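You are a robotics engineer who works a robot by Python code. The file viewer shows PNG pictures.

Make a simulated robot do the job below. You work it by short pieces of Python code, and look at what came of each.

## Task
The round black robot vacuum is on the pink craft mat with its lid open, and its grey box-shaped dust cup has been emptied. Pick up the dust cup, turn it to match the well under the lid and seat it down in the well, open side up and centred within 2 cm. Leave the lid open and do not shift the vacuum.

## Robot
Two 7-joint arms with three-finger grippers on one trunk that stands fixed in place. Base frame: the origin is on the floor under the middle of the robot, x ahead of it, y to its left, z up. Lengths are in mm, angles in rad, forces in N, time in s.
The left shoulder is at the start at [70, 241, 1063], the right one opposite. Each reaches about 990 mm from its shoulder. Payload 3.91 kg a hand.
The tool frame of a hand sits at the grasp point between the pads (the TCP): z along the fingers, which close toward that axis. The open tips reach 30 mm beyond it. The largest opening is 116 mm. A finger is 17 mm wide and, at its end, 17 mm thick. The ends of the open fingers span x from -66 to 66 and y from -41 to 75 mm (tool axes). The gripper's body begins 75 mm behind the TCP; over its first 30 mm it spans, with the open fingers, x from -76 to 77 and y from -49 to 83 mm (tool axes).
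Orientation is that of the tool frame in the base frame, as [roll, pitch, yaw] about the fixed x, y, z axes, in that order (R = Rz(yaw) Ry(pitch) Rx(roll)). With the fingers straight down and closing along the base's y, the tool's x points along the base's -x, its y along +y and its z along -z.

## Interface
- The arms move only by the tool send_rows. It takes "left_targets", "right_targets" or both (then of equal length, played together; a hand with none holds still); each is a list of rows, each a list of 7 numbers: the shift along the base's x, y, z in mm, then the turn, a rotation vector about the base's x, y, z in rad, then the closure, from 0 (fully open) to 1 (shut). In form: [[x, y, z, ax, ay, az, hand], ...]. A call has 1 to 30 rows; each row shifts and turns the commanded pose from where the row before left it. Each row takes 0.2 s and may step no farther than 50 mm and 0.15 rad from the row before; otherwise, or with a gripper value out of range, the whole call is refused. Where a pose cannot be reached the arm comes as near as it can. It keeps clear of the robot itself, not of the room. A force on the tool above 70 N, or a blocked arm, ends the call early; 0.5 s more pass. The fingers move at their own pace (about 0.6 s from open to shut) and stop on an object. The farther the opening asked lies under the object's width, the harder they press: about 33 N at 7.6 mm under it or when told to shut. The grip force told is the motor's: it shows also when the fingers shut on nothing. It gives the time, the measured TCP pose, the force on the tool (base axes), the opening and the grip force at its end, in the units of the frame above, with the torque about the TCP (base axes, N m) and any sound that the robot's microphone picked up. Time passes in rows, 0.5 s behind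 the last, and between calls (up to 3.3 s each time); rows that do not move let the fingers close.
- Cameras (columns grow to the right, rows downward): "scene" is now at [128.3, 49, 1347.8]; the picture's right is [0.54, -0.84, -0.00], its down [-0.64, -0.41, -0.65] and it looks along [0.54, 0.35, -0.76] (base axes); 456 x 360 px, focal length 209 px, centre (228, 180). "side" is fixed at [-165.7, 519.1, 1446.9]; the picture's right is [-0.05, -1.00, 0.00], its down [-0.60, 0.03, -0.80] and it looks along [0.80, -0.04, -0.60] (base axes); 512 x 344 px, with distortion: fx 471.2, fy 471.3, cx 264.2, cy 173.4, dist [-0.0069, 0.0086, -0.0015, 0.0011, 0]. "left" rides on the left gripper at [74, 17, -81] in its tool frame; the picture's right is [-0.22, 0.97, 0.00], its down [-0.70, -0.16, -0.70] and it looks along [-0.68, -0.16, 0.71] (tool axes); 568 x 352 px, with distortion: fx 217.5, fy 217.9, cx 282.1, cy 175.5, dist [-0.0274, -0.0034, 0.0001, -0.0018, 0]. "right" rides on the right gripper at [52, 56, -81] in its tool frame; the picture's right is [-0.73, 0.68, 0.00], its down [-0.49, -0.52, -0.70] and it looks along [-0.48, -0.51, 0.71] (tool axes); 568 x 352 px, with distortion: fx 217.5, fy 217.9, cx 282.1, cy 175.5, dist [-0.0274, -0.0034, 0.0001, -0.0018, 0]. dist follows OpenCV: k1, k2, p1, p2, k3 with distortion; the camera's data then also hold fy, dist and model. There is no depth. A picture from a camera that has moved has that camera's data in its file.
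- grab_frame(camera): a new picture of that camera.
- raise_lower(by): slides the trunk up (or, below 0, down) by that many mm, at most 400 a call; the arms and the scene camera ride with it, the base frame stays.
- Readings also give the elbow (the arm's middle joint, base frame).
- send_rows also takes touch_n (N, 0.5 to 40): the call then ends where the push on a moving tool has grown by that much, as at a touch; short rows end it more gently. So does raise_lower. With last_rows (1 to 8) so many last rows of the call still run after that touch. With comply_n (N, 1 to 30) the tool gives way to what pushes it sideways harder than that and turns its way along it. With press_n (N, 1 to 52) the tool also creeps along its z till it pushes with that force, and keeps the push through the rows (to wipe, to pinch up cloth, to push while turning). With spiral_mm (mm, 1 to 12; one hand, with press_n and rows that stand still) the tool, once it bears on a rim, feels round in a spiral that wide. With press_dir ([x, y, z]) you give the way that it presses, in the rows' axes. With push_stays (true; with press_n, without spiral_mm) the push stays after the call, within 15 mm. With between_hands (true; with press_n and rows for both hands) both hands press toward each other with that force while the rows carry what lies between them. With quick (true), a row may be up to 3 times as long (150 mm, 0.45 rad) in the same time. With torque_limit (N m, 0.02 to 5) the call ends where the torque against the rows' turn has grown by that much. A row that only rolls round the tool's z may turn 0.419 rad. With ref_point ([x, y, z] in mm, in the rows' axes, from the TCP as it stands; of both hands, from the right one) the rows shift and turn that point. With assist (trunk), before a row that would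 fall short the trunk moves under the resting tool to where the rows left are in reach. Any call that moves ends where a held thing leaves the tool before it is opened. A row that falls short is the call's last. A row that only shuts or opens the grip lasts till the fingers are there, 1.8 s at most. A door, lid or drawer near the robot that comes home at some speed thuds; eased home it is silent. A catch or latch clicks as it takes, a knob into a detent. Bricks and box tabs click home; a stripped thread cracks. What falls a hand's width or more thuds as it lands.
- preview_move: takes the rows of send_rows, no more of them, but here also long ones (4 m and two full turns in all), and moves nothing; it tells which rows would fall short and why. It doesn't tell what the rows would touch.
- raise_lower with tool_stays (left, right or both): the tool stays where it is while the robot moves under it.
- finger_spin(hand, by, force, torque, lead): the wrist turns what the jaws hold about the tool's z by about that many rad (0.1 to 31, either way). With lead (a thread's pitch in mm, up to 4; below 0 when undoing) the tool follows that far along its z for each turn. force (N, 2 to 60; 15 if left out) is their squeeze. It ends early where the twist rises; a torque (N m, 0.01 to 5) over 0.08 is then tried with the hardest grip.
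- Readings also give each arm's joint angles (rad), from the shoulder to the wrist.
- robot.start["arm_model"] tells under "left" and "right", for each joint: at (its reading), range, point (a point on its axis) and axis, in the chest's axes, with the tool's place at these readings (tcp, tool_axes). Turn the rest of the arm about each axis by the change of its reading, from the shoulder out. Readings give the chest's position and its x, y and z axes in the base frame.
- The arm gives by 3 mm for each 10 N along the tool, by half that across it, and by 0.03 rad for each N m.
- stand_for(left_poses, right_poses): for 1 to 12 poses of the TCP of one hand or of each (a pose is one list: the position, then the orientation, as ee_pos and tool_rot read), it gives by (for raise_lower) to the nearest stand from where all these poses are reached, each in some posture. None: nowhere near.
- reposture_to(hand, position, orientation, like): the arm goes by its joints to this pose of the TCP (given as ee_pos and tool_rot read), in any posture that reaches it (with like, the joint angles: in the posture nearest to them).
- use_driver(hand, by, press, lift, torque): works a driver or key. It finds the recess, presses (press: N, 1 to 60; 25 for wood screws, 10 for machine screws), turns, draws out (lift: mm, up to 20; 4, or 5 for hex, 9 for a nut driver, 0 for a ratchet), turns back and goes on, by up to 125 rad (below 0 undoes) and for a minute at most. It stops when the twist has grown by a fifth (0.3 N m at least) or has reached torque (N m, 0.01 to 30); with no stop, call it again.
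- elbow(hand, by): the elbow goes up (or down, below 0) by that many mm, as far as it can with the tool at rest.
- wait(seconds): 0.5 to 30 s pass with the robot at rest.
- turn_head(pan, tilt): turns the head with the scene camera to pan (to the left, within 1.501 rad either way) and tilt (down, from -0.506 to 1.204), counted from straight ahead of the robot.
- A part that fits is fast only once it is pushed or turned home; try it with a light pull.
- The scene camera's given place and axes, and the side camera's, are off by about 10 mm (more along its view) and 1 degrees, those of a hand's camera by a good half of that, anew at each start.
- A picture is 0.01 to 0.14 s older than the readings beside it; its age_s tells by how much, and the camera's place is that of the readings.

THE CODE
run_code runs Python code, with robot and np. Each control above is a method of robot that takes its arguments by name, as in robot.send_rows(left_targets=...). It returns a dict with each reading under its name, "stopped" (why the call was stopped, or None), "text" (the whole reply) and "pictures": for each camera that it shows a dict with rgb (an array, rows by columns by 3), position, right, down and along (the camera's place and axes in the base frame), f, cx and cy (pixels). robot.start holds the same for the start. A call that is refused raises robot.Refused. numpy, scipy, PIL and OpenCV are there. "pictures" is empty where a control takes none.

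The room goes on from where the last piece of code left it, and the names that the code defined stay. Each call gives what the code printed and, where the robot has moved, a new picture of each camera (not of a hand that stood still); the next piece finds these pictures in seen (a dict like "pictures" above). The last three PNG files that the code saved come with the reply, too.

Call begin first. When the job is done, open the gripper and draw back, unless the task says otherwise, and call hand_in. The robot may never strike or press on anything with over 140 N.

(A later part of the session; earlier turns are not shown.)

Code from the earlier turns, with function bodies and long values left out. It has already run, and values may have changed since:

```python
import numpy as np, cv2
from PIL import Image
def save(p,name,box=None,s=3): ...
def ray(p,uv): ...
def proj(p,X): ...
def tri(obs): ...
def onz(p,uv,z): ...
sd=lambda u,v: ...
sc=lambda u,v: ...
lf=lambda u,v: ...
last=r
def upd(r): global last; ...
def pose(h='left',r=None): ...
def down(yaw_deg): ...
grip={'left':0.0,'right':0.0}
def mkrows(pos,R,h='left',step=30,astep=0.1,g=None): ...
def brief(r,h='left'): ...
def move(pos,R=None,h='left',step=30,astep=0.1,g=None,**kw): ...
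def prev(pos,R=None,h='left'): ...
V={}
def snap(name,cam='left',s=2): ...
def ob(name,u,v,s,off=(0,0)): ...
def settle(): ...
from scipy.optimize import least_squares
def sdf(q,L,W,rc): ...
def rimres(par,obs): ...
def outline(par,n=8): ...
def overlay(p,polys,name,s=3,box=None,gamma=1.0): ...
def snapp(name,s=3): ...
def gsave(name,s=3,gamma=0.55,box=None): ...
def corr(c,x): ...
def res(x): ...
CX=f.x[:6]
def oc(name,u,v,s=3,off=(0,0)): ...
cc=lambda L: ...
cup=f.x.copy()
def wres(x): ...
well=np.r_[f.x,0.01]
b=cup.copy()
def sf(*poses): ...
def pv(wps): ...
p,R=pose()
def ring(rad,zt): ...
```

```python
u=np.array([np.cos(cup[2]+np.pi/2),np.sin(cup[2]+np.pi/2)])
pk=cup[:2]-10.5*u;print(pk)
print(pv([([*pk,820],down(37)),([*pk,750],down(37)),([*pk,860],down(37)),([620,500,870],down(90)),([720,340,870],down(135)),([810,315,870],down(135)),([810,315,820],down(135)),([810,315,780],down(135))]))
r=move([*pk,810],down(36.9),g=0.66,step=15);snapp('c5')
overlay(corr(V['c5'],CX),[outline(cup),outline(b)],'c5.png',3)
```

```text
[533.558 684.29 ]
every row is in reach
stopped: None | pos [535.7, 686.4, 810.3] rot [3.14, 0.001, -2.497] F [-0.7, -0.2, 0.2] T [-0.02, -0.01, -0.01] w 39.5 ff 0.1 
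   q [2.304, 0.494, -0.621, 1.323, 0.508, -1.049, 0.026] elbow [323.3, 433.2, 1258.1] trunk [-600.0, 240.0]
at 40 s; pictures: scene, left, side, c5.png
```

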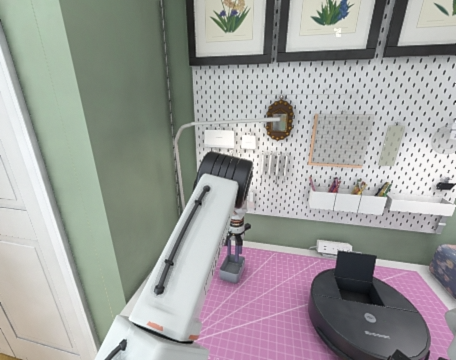

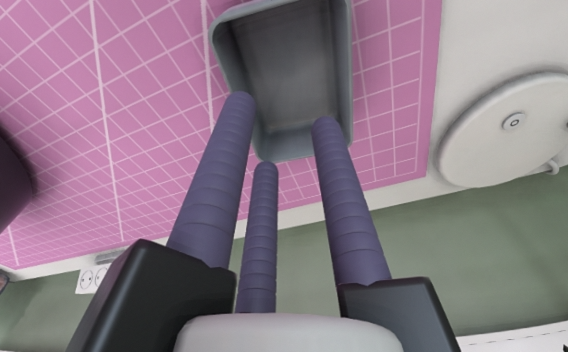

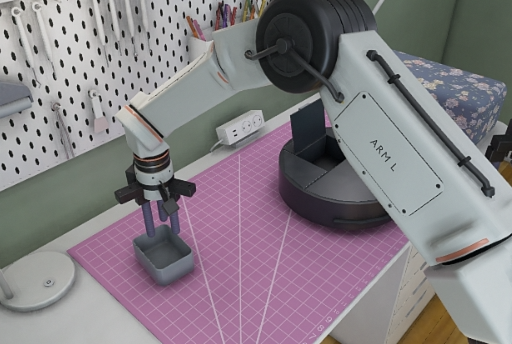

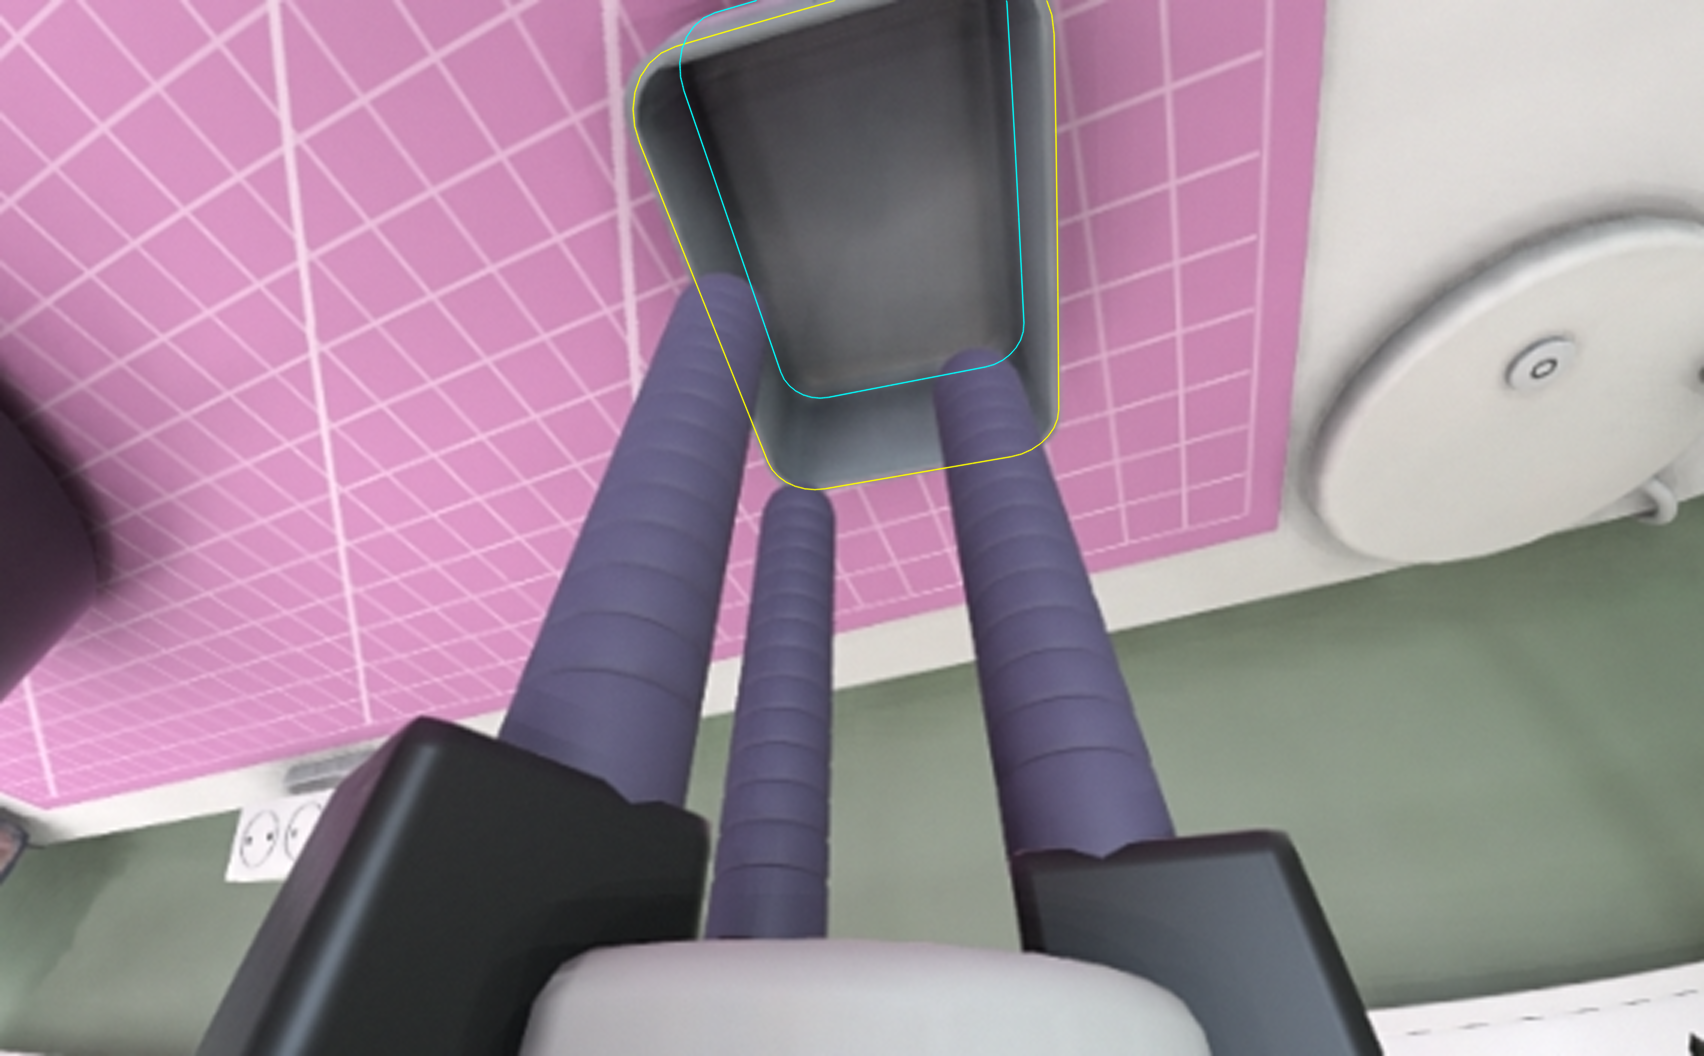

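```python
r=move([*pk,785],down(36.9),step=10)
settle()
r=move([*pk,749],down(36.9),step=5,touch_n=3)
snapp('c6');brief(last)
overlay(corr(V['c6'],CX),[outline(cup),outline(b)],'c6.png',3)
```

```text
stopped: None | pos [534.3, 683.0, 785.1] rot [3.141, 0.0, -2.492] F [0.2, 0.1, 0.3] T [0.02, -0.01, 0.0] w 39.5 ff 0.1 
   q [2.264, 0.51, -0.599, 1.326, 0.503, -1.0, 0.009] elbow [329.0, 434.8, 1246.6] trunk [-600.0, 240.0]
stopped: None | pos [533.3, 685.0, 748.0] rot [-3.141, -0.001, -2.507] F [-1.0, 0.7, 0.2] T [0.03, 0.01, 0.04] w 39.5 ff 0.0 
   q [2.194, 0.543, -0.56, 1.304, 0.496, -0.948, -0.023] elbow [337.6, 445.2, 1221.4] trunk [-600.0, 240.0]
stopped: None | pos [533.7, 685.0, 748.5] rot [-3.141, -0.001, -2.507] F [0.4, 0.1, 0.7] T [0.02, 0.03, -0.01] w 39.5 ff 0.1 
   q [2.196, 0.543, -0.56, 1.304, 0.496, -0.948, -0.023] elbow [337.6, 445.2, 1221.4] trunk [-600.0, 240.0]
at 44 s; pictures: scene, left, side, c6.png
```

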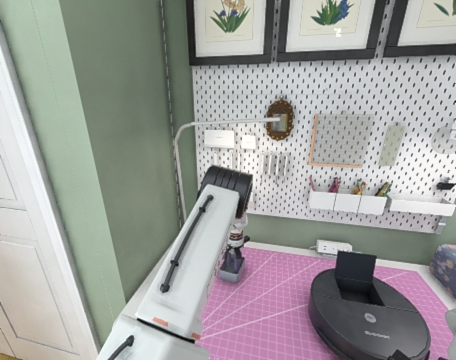

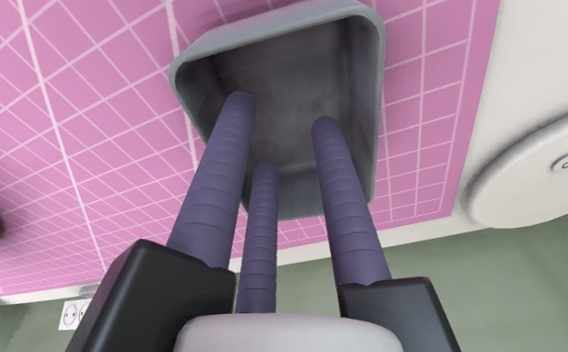

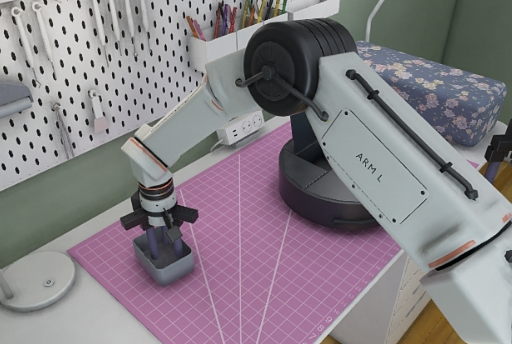

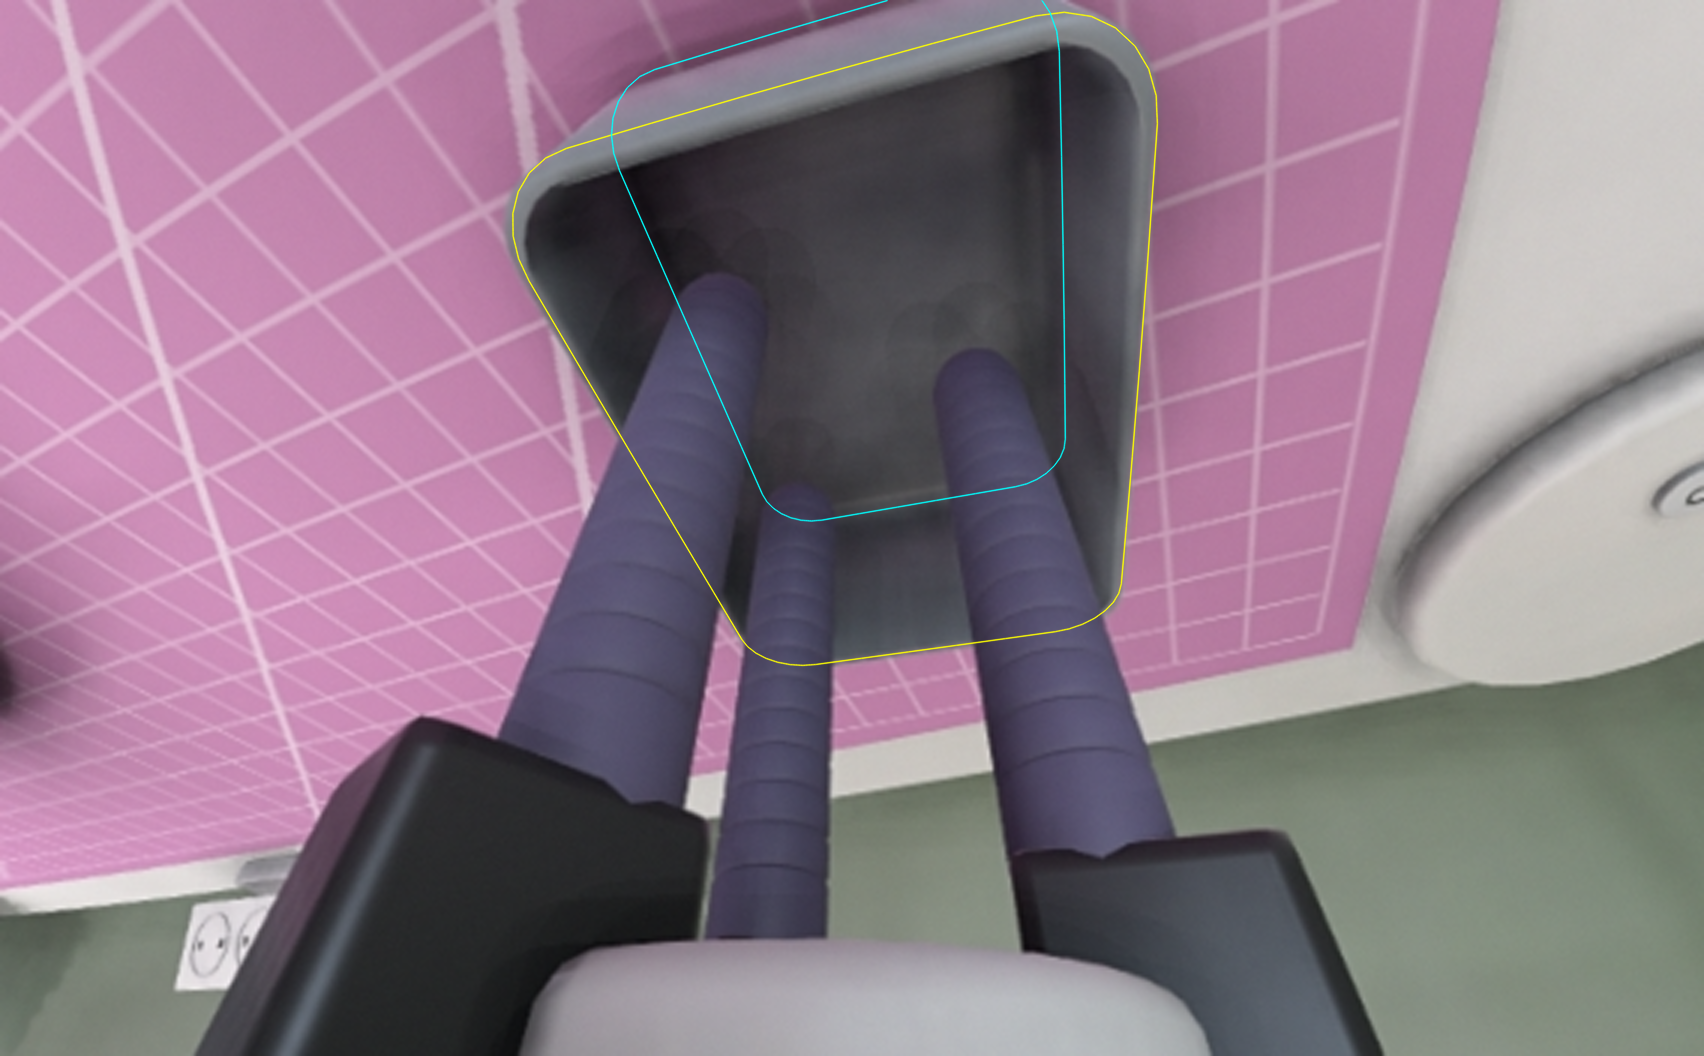

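```python
r=upd(robot.wait(seconds=2));F0=np.array(r['left_mean force']);print('F0',F0)
def setw(w,n=3):
    g=1-w/116.;grip['left']=g
    r=upd(robot.send_rows(left_targets=[[0,0,0,0,0,0,g]]*n));print('ask',w,end=' ');brief(r);return r
for w in (54,60,64,68,72):
    r=setw(w)
    if abs(r['left_finger_force'])>8: break
snapp('c7')
```

```text
F0 [-0.08 -0.08 -0.22]
ask 54 stopped: None | pos [533.8, 684.6, 748.3] rot [-3.141, -0.002, -2.507] F [0.6, 0.6, -0.1] T [-0.01, -0.01, 0.0] w 53.6 ff 0.1 
   q [2.194, 0.543, -0.559, 1.3, 0.496, -0.953, -0.019] elbow [337.6, 445.2, 1221.4] trunk [-600.0, 240.0]
ask 60 stopped: None | pos [533.2, 684.5, 747.9] rot [-3.141, -0.006, -2.504] F [0.0, 0.2, 0.0] T [-0.02, 0.01, 0.0] w 59.6 ff 0.0 
   q [2.194, 0.545, -0.559, 1.3, 0.496, -0.953, -0.019] elbow [337.6, 445.2, 1221.4] trunk [-600.0, 240.0]
ask 64 stopped: None | pos [533.6, 684.6, 748.3] rot [-3.141, -0.006, -2.504] F [-0.5, -0.5, -0.2] T [-0.04, 0.01, -0.01] w 63.5 ff 0.1 
   q [2.194, 0.545, -0.559, 1.299, 0.496, -0.958, -0.017] elbow [337.6, 445.2, 1221.4] trunk [-600.0, 240.0]
ask 68 stopped: None | pos [533.8, 684.8, 747.8] rot [-3.134, -0.005, -2.503] F [-0.1, 0.4, 0.4] T [0.02, 0.06, 0.0] w 66.8 ff 0.0 
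   q [2.194, 0.55, -0.555, 1.297, 0.497, -0.956, -0.021] elbow [335.7, 449.8, 1220.5] trunk [-600.0, 240.0]
ask 72 stopped: None | pos [533.3, 684.5, 747.9] rot [-3.136, -0.002, -2.503] F [-0.1, -0.4, 0.5] T [-0.01, -0.01, -0.02] w 67.7 ff 0.1 
   q [2.197, 0.548, -0.559, 1.302, 0.496, -0.951, -0.023] elbow [336.5, 448.2, 1218.9] trunk [-600.0, 240.0]
at 56 s; pictures: scene, left, side, c7.png
```

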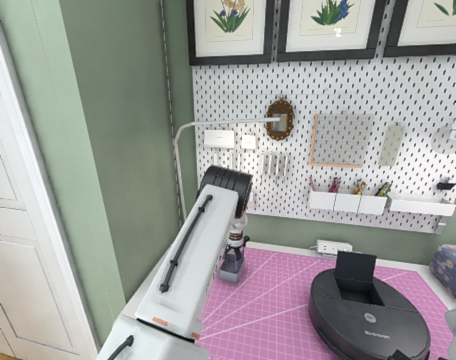

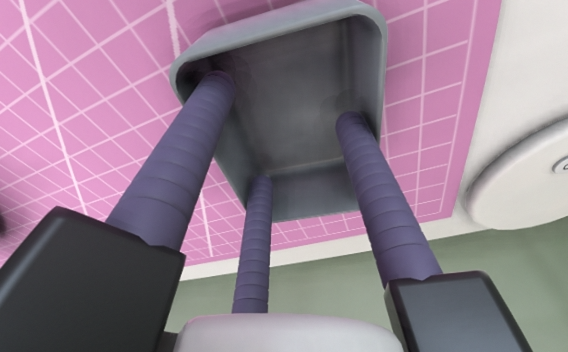

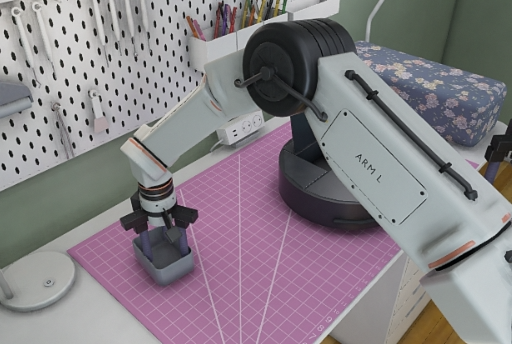

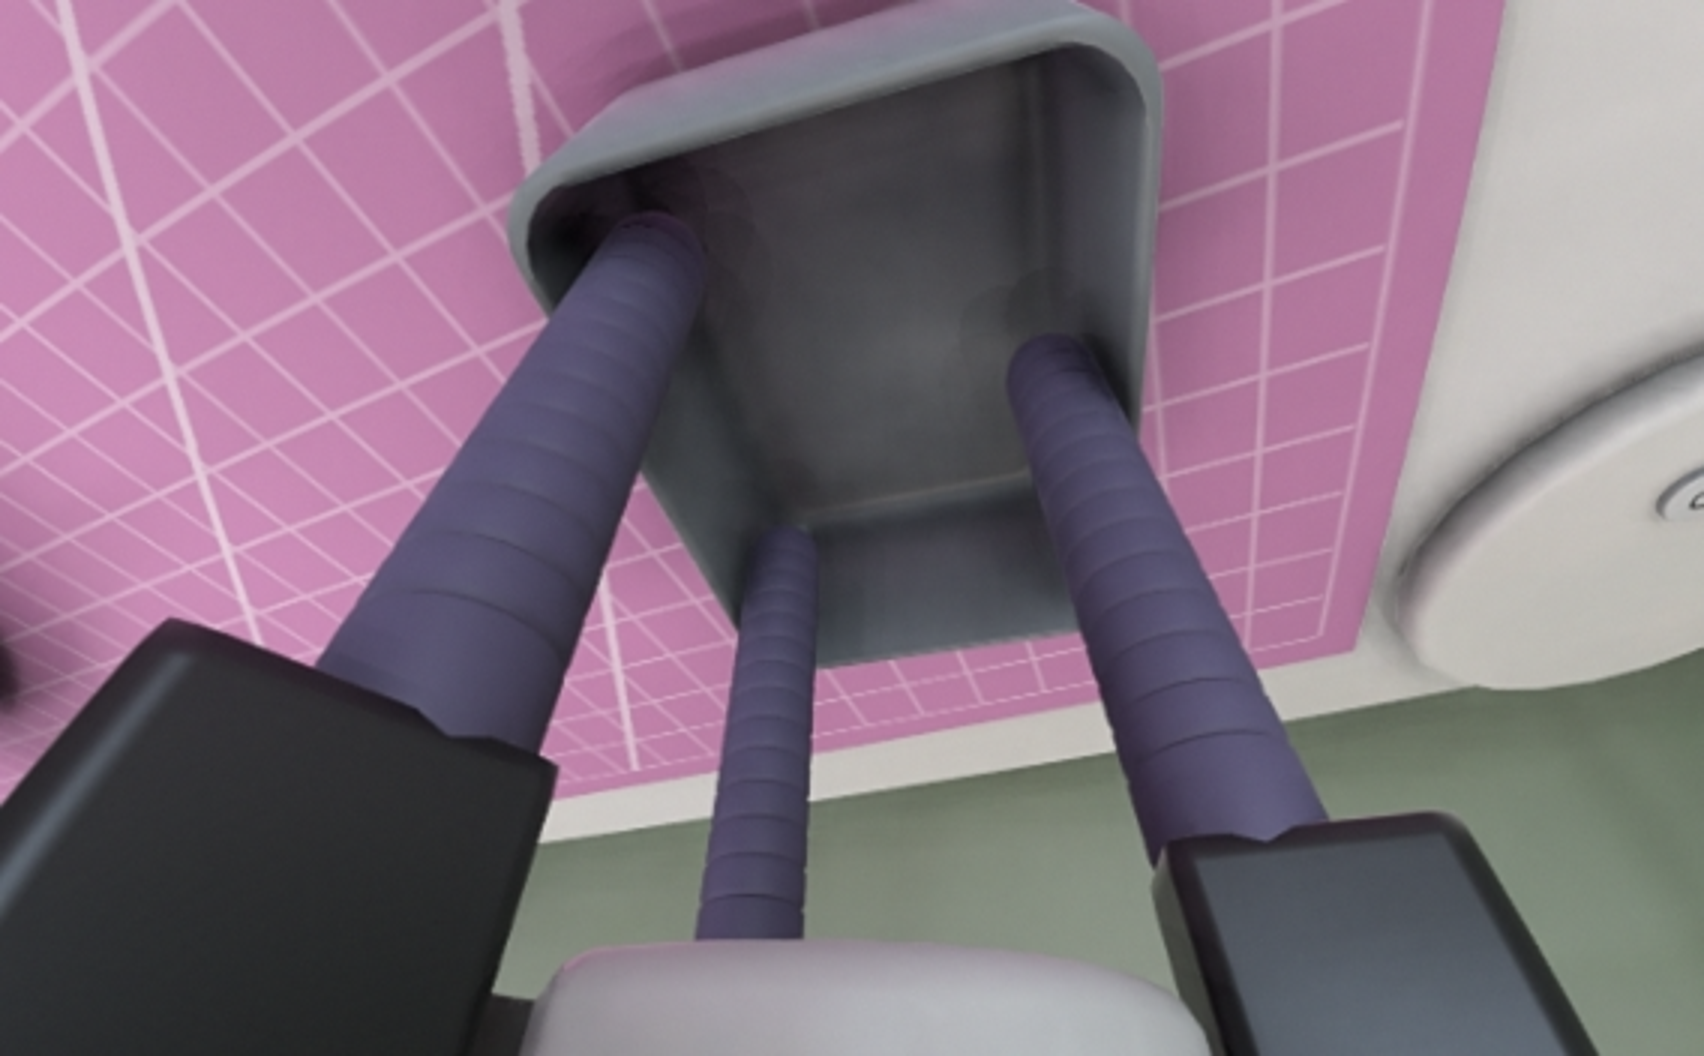

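```python
Pg,Rg=pose()
r=move(Pg+[0,0,15],None,step=4)
r=upd(robot.wait(seconds=2));print(r['left_mean force']-F0,r['left_gripper_width'])
snapp('c8')
a=np.asarray(V['c7']['rgb']);bb=np.asarray(V['c8']['rgb'])
Image.fromarray(cv2.resize(((a.astype(int)+bb)//2).astype(np.uint8),None,fx=3,fy=3,interpolation=cv2.INTER_CUBIC)).save('c8.png')
```

```text
stopped: None | pos [533.1, 684.6, 762.5] rot [-3.136, -0.002, -2.503] F [-0.5, -0.3, -0.3] T [0.01, 0.02, 0.0] w 67.7 ff 0.0 
   q [2.227, 0.536, -0.572, 1.311, 0.494, -0.972, -0.012] elbow [331.0, 444.3, 1229.9] trunk [-600.0, 240.0]
[ 0.15  0.28 -0.4 ] 67.7
at 60 s; pictures: scene, left, side, c8.png
```

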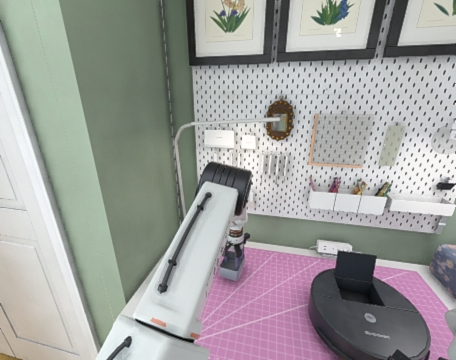

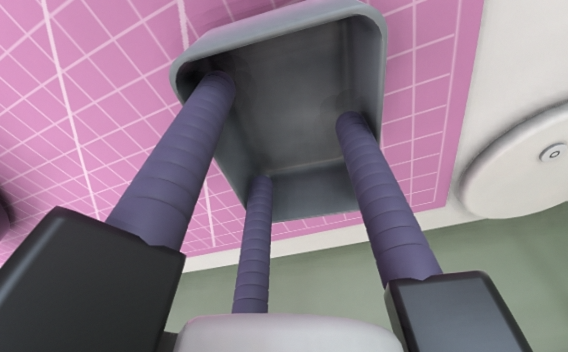

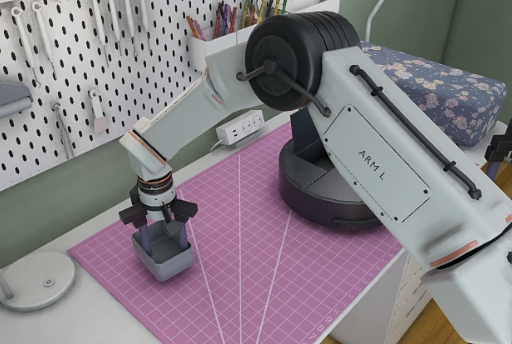

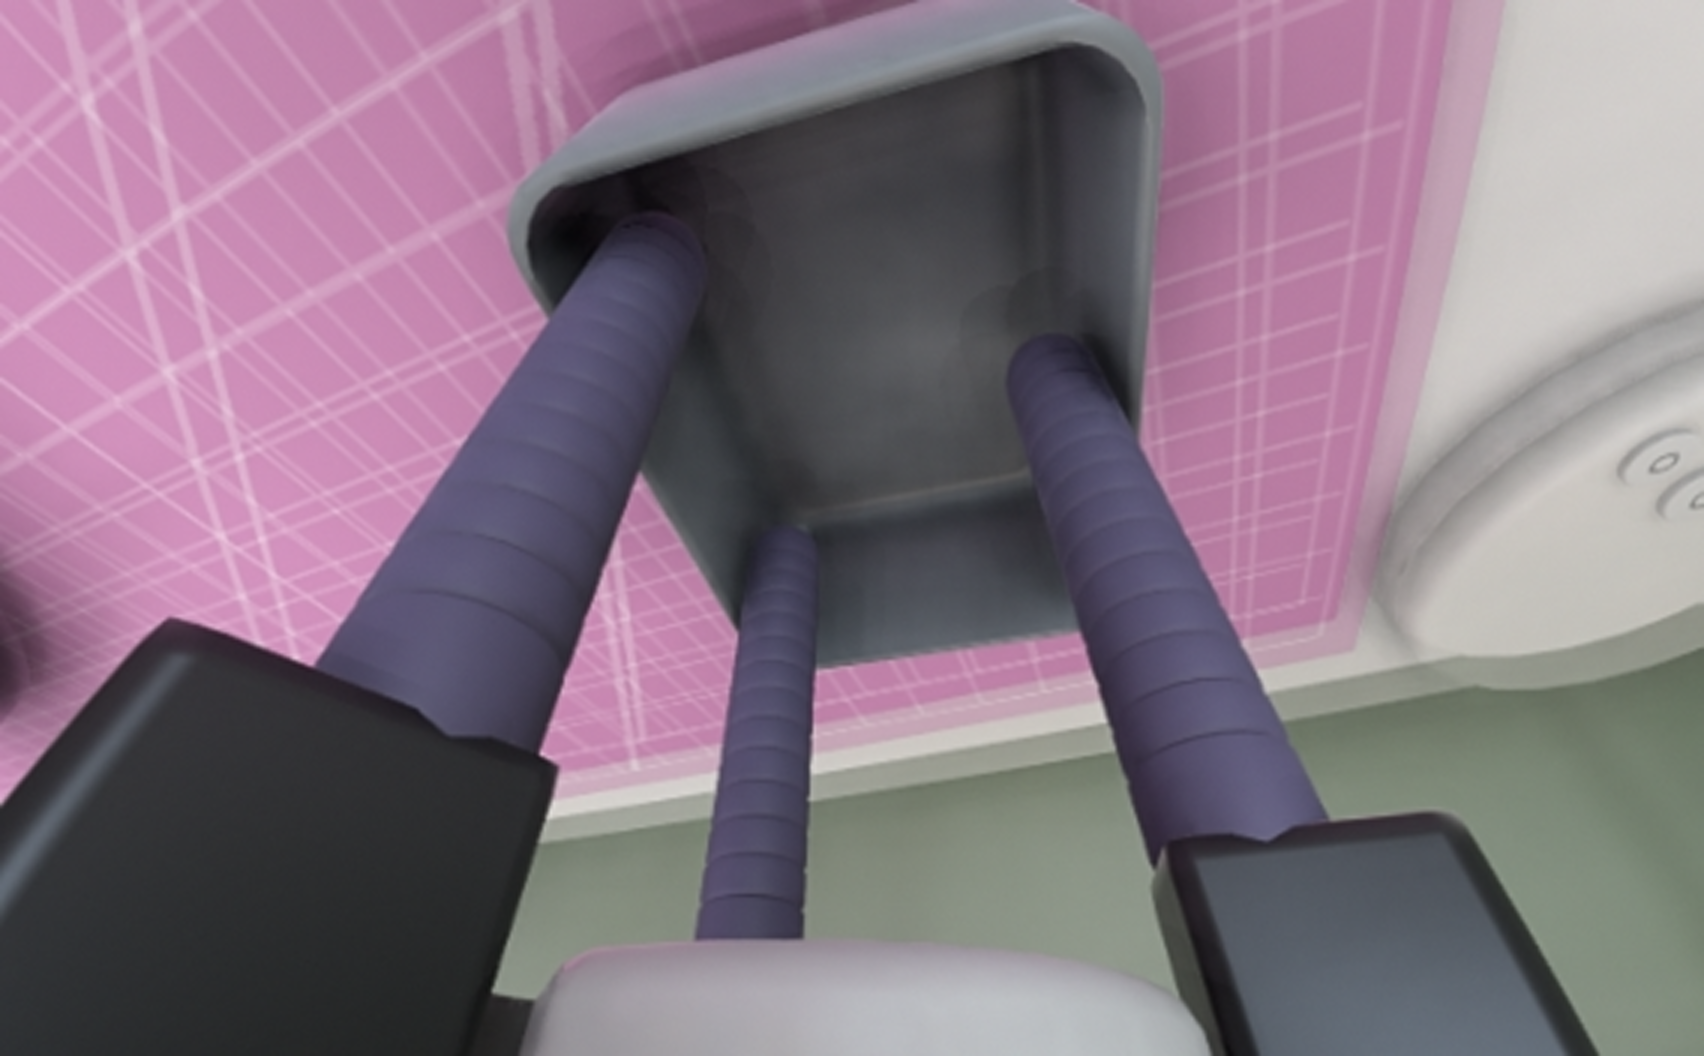

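```python
o8=[oc('c8',*a) for a in [(508,235),(530,290),(546,316),(645,480),(690,555),(735,628),(830,668),(950,650),(1070,632),(1141,425),(1153,270),(1163,120)]]
p,R=V['c8']['pose']
zr=p[2]-(Pg[2]-cup[3])
f=least_squares(lambda x:rimres([x[0],x[1],x[2],zr,*cup[4:]],o8),cup[:3]);print(f.x,np.degrees(f.x[2]),f.fun.round(1))
cupT=R.inv().apply(np.array([f.x[0],f.x[1],zr])-p)
axT=R.inv().apply([np.cos(f.x[2]),np.sin(f.x[2]),0])
print('cup rim centre in tool',cupT,'long axis',axT,np.degrees(np.arctan2(axT[1],axT[0])))
r=move([533,680,870],down(37),step=15)
r=move([620,490,875],down(135),step=18,astep=0.1)
r=move([735,290,875],down(135),step=18)
snapp('m1');brief(last)
```

```text
[528.662 693.161   0.653] 37.40921610030732 [2.  0.8 0.7 0.6 0.7 0.5 1.1 0.3 0.  1.6 1.6 1.7]
cup rim centre in tool [-1.409  9.527  5.   ] long axis [-1.     0.014 -0.002] 179.18009970540626
stopped: None | pos [532.3, 679.7, 870.8] rot [3.14, 0.001, -2.497] F [0.5, -0.9, -0.7] T [0.01, -0.04, 0.02] w 67.7 ff 0.1 
   q [2.409, 0.436, -0.677, 1.351, 0.524, -1.147, 0.07] elbow [306.1, 414.8, 1290.7] trunk [-600.0, 240.0]
stopped: None | pos [620.3, 491.2, 873.7] rot [3.139, 0.002, -0.78] F [-0.1, 0.2, -0.7] T [0.01, 0.01, 0.01] w 67.7 ff 0.1 
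   q [2.26, -0.052, -0.71, 1.494, 0.997, -1.213, 1.847] elbow [372.7, 242.3, 1281.5] trunk [-600.0, 240.0]
stopped: None | pos [735.1, 289.0, 876.4] rot [3.137, 0.005, -0.788] F [-0.1, 0.4, -0.6] T [0.0, -0.02, -0.02] w 67.7 ff 0.0 
   q [2.173, -0.23, -0.475, 1.201, 0.948, -1.33, 2.351] elbow [390.4, 171.7, 1247.0] trunk [-600.0, 240.0]
stopped: None | pos [735.1, 288.9, 876.4] rot [3.137, 0.005, -0.788] F [-0.4, 0.0, -0.6] T [0.02, -0.03, -0.02] w 67.7 ff 0.0 
   q [2.173, -0.23, -0.475, 1.201, 0.948, -1.33, 2.349] elbow [390.4, 171.7, 1247.0] trunk [-600.0, 240.0]
at 70 s; pictures: scene, left, side, m1.png
```

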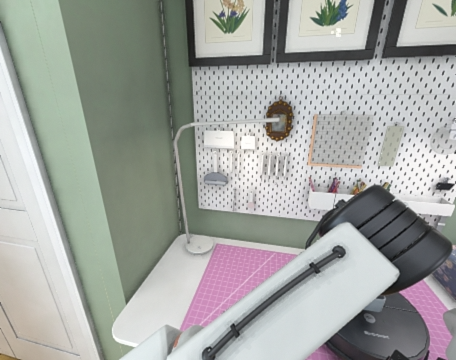

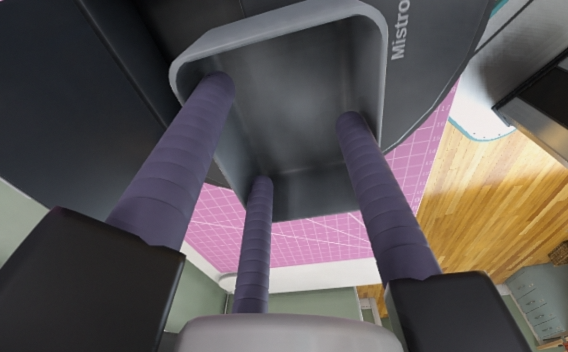

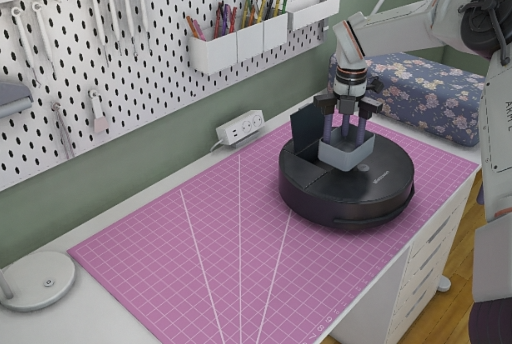

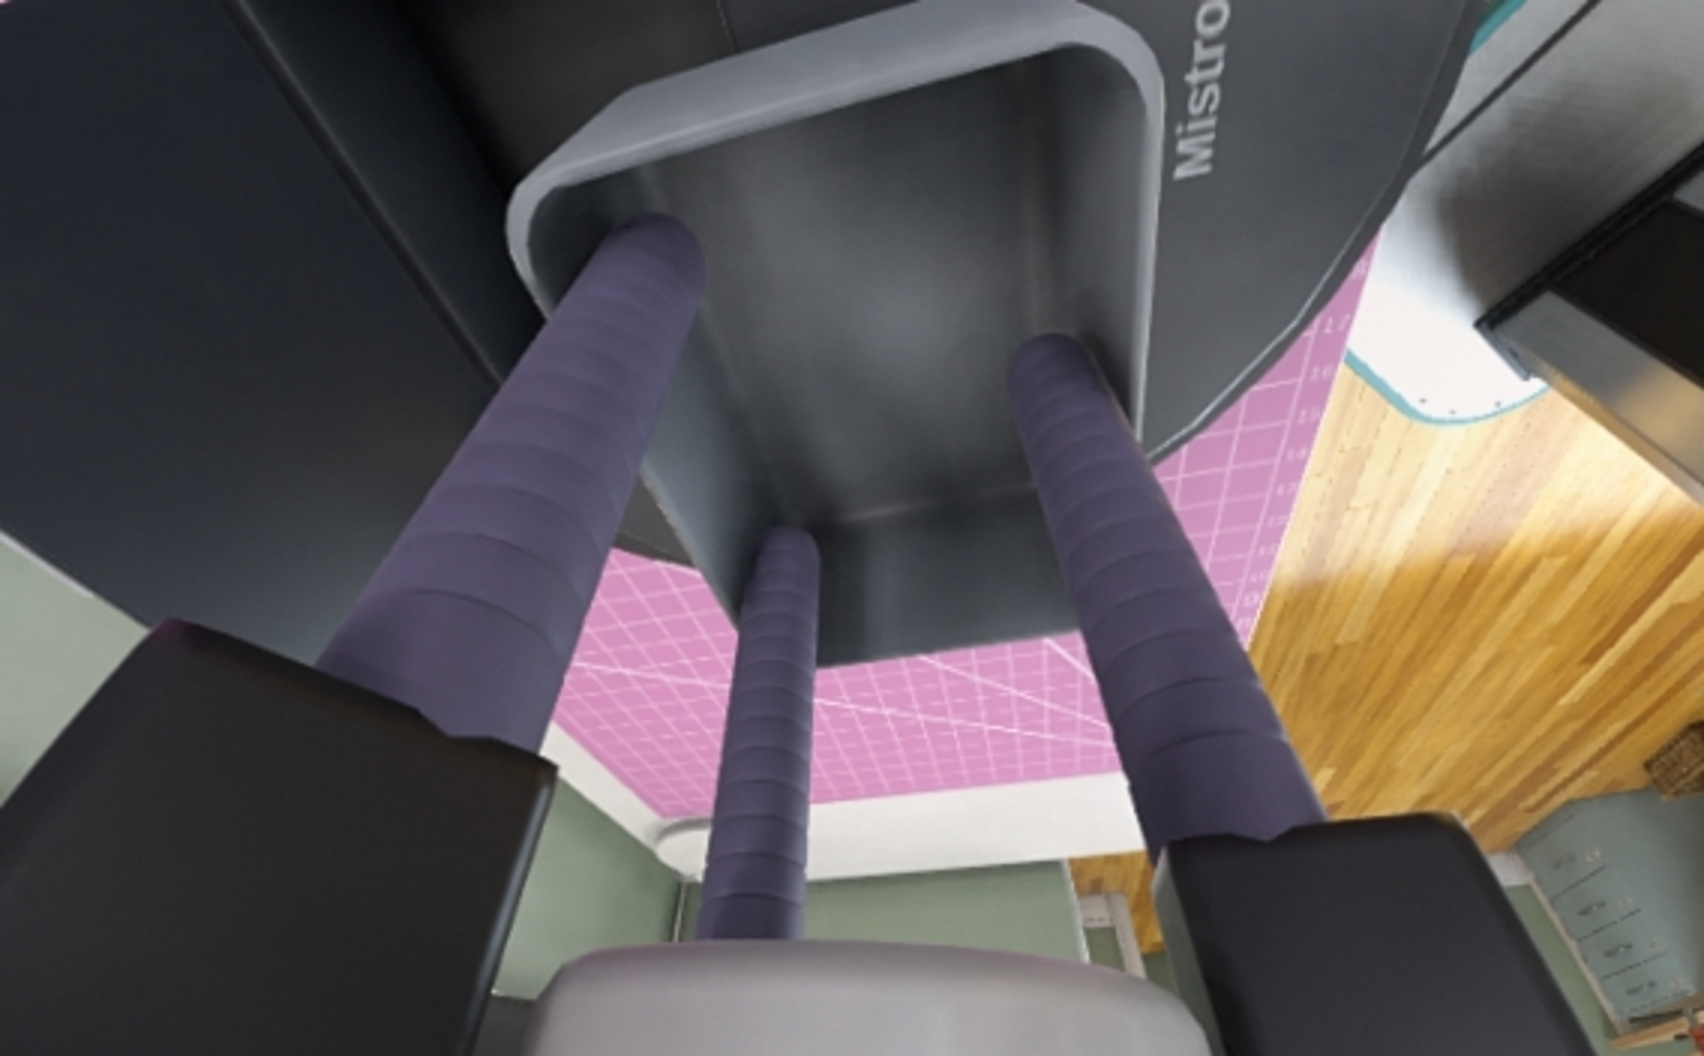

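```python
Rw=down(134.7)
cT=np.array([-1.0,10.0,5.0])
tgt=well[:2]-Rw.apply(cT)[:2];print(tgt)
nb=np.array([np.cos(np.radians(45.1)),np.sin(np.radians(45.1))])
r=move([*(tgt-30*nb),870],Rw,step=10);settle()
r=move([*tgt,862],Rw,step=5,touch_n=3)
snapp('m2');brief(last)
def cupnow(dz=0):
    p,R=pose();c=p+R.apply(cT);a=R.apply([-1,0.007,0])
    return np.array([c[0],c[1],np.arctan2(a[1],a[0]),c[2]+dz,*cup[4:]])
print(cupnow())
cn=cupnow();cn[3]=well[3]
overlay(corr(V['m2'],CX),[outline(well,2),outline(cupnow()),outline(cn)],'m2.png',3,None,0.6)
snap('sd2','side');overlay(V['sd2'],[],'sd2.png',7,(270,50,410,210),0.6)
```

```text
[810.413 313.787]
stopped: None | pos [790.6, 292.3, 867.8] rot [-3.138, -0.003, -0.788] F [-0.5, 0.3, -1.5] T [0.02, -0.01, -0.01] w 67.7 ff 0.2 
   q [2.014, -0.14, -0.475, 0.874, 0.935, -1.463, 2.499] elbow [416.6, 202.1, 1196.4] trunk [-600.0, 240.0]
stopped: None | pos [809.5, 314.2, 863.1] rot [-3.139, -0.002, -0.794] F [-0.8, -0.2, -0.3] T [0.01, 0.02, 0.0] w 67.7 ff 0.0 
   q [1.923, -0.061, -0.469, 0.688, 0.934, -1.55, 2.55] elbow [427.1, 234.1, 1165.9] trunk [-600.0, 240.0]
stopped: None | pos [809.5, 314.1, 862.9] rot [-3.139, -0.002, -0.794] F [-0.7, 0.6, -0.1] T [0.0, -0.01, -0.01] w 67.7 ff 0.0 
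   q [1.923, -0.061, -0.469, 0.688, 0.934, -1.55, 2.55] elbow [427.1, 234.1, 1165.9] trunk [-600.0, 240.0]
[801.684 307.805   2.355 857.872 116.401  85.523  14.046]
at 75 s; pictures: scene, left, side, m2.png, sd2.png
```

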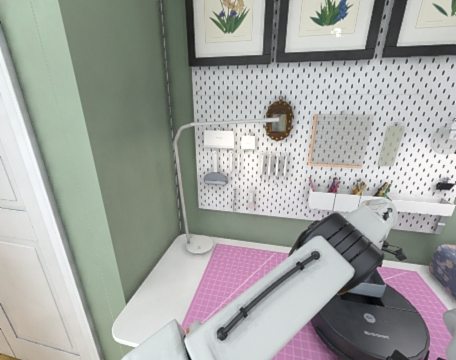

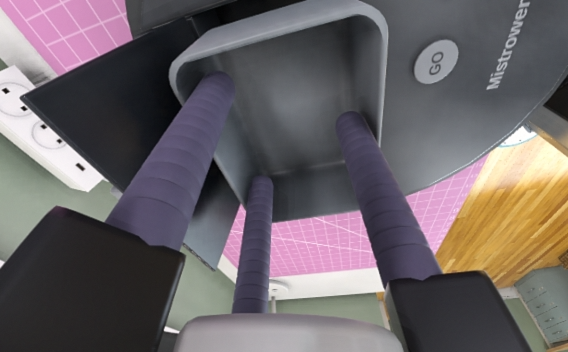

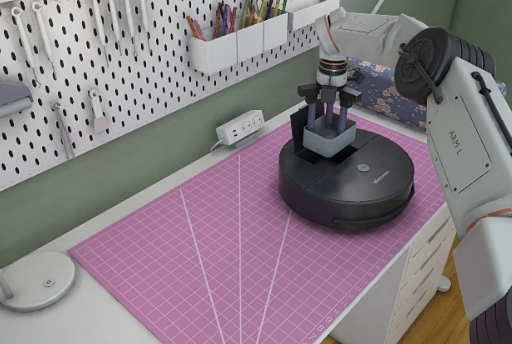

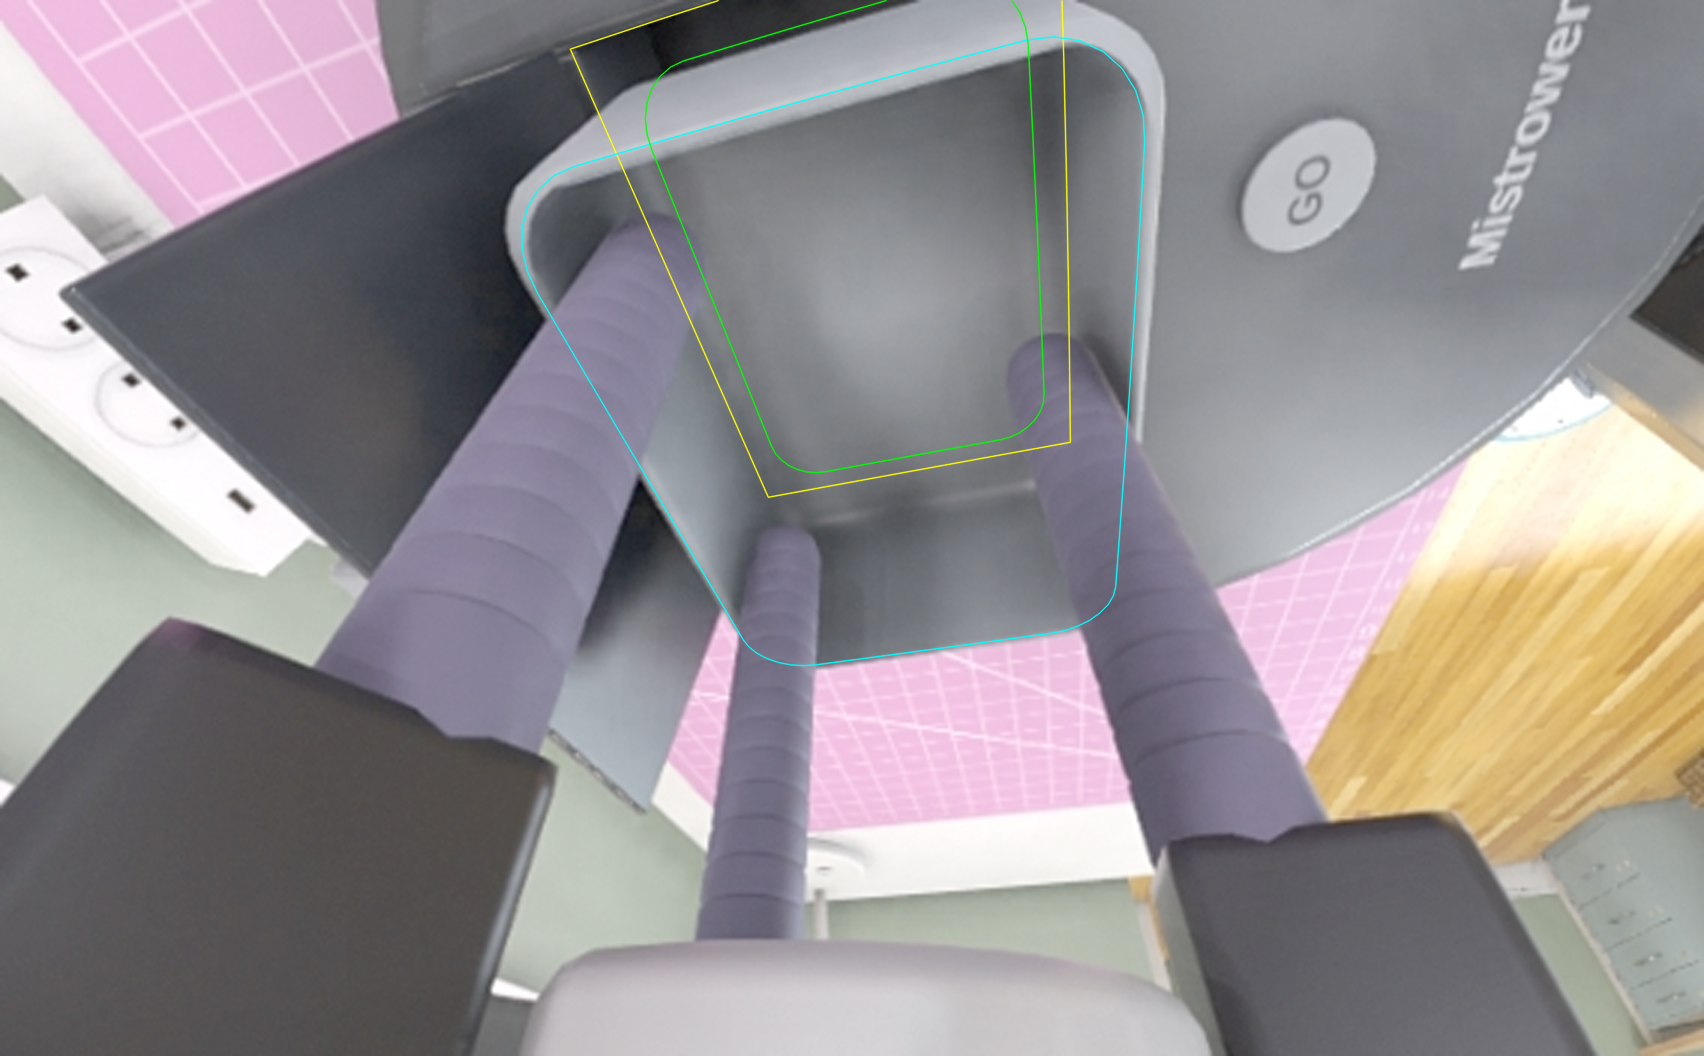

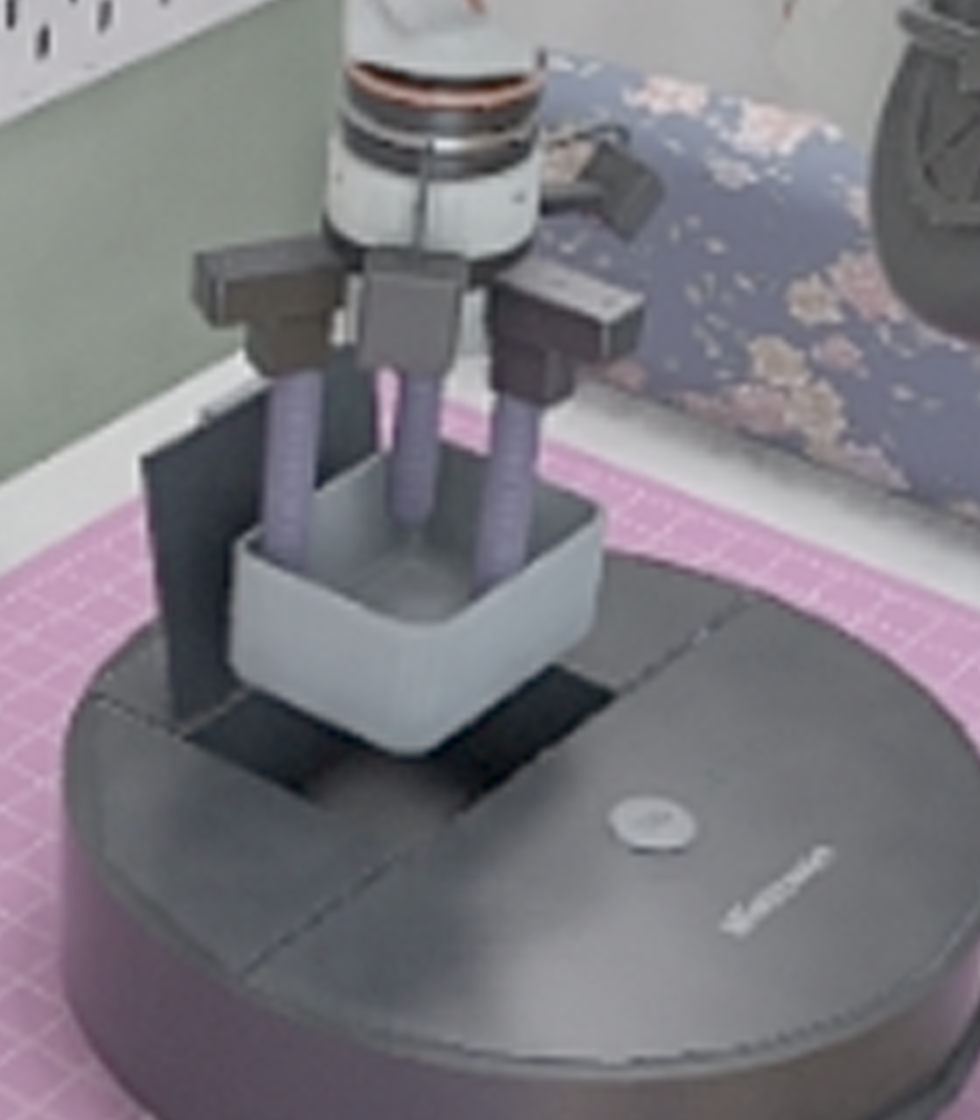

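```python
r=move([*tgt,812],Rw,step=4,touch_n=3)
snapp('m3');brief(last);print(last['left_mean force'])
print(cupnow())
overlay(corr(V['m3'],CX),[outline(well,2)],'m3.png',3,None,0.6)
snap('sd2','side');overlay(V['sd2'],[],'sd2.png',7,(270,50,410,210),0.6)
```

```text
stopped: None | pos [810.8, 314.3, 813.5] rot [-3.141, 0.0, -0.794] F [0.0, 1.2, -1.1] T [-0.01, 0.0, 0.01] w 67.7 ff 0.0 
   q [1.85, -0.059, -0.466, 0.677, 0.915, -1.468, 2.519] elbow [433.7, 234.0, 1141.6] trunk [-600.0, 240.0]
stopped: None | pos [809.3, 314.5, 812.5] rot [-3.139, -0.002, -0.794] F [-0.3, -0.4, -0.6] T [0.01, 0.01, 0.0] w 67.7 ff 0.0 
   q [1.85, -0.059, -0.466, 0.677, 0.915, -1.468, 2.519] elbow [433.3, 235.0, 1140.8] trunk [-600.0, 240.0]
[-0.1, 0.22, -0.55]
[801.484 308.205   2.355 807.472 116.401  85.523  14.046]
at 79 s; pictures: scene, left, side, m3.png, sd2.png
```

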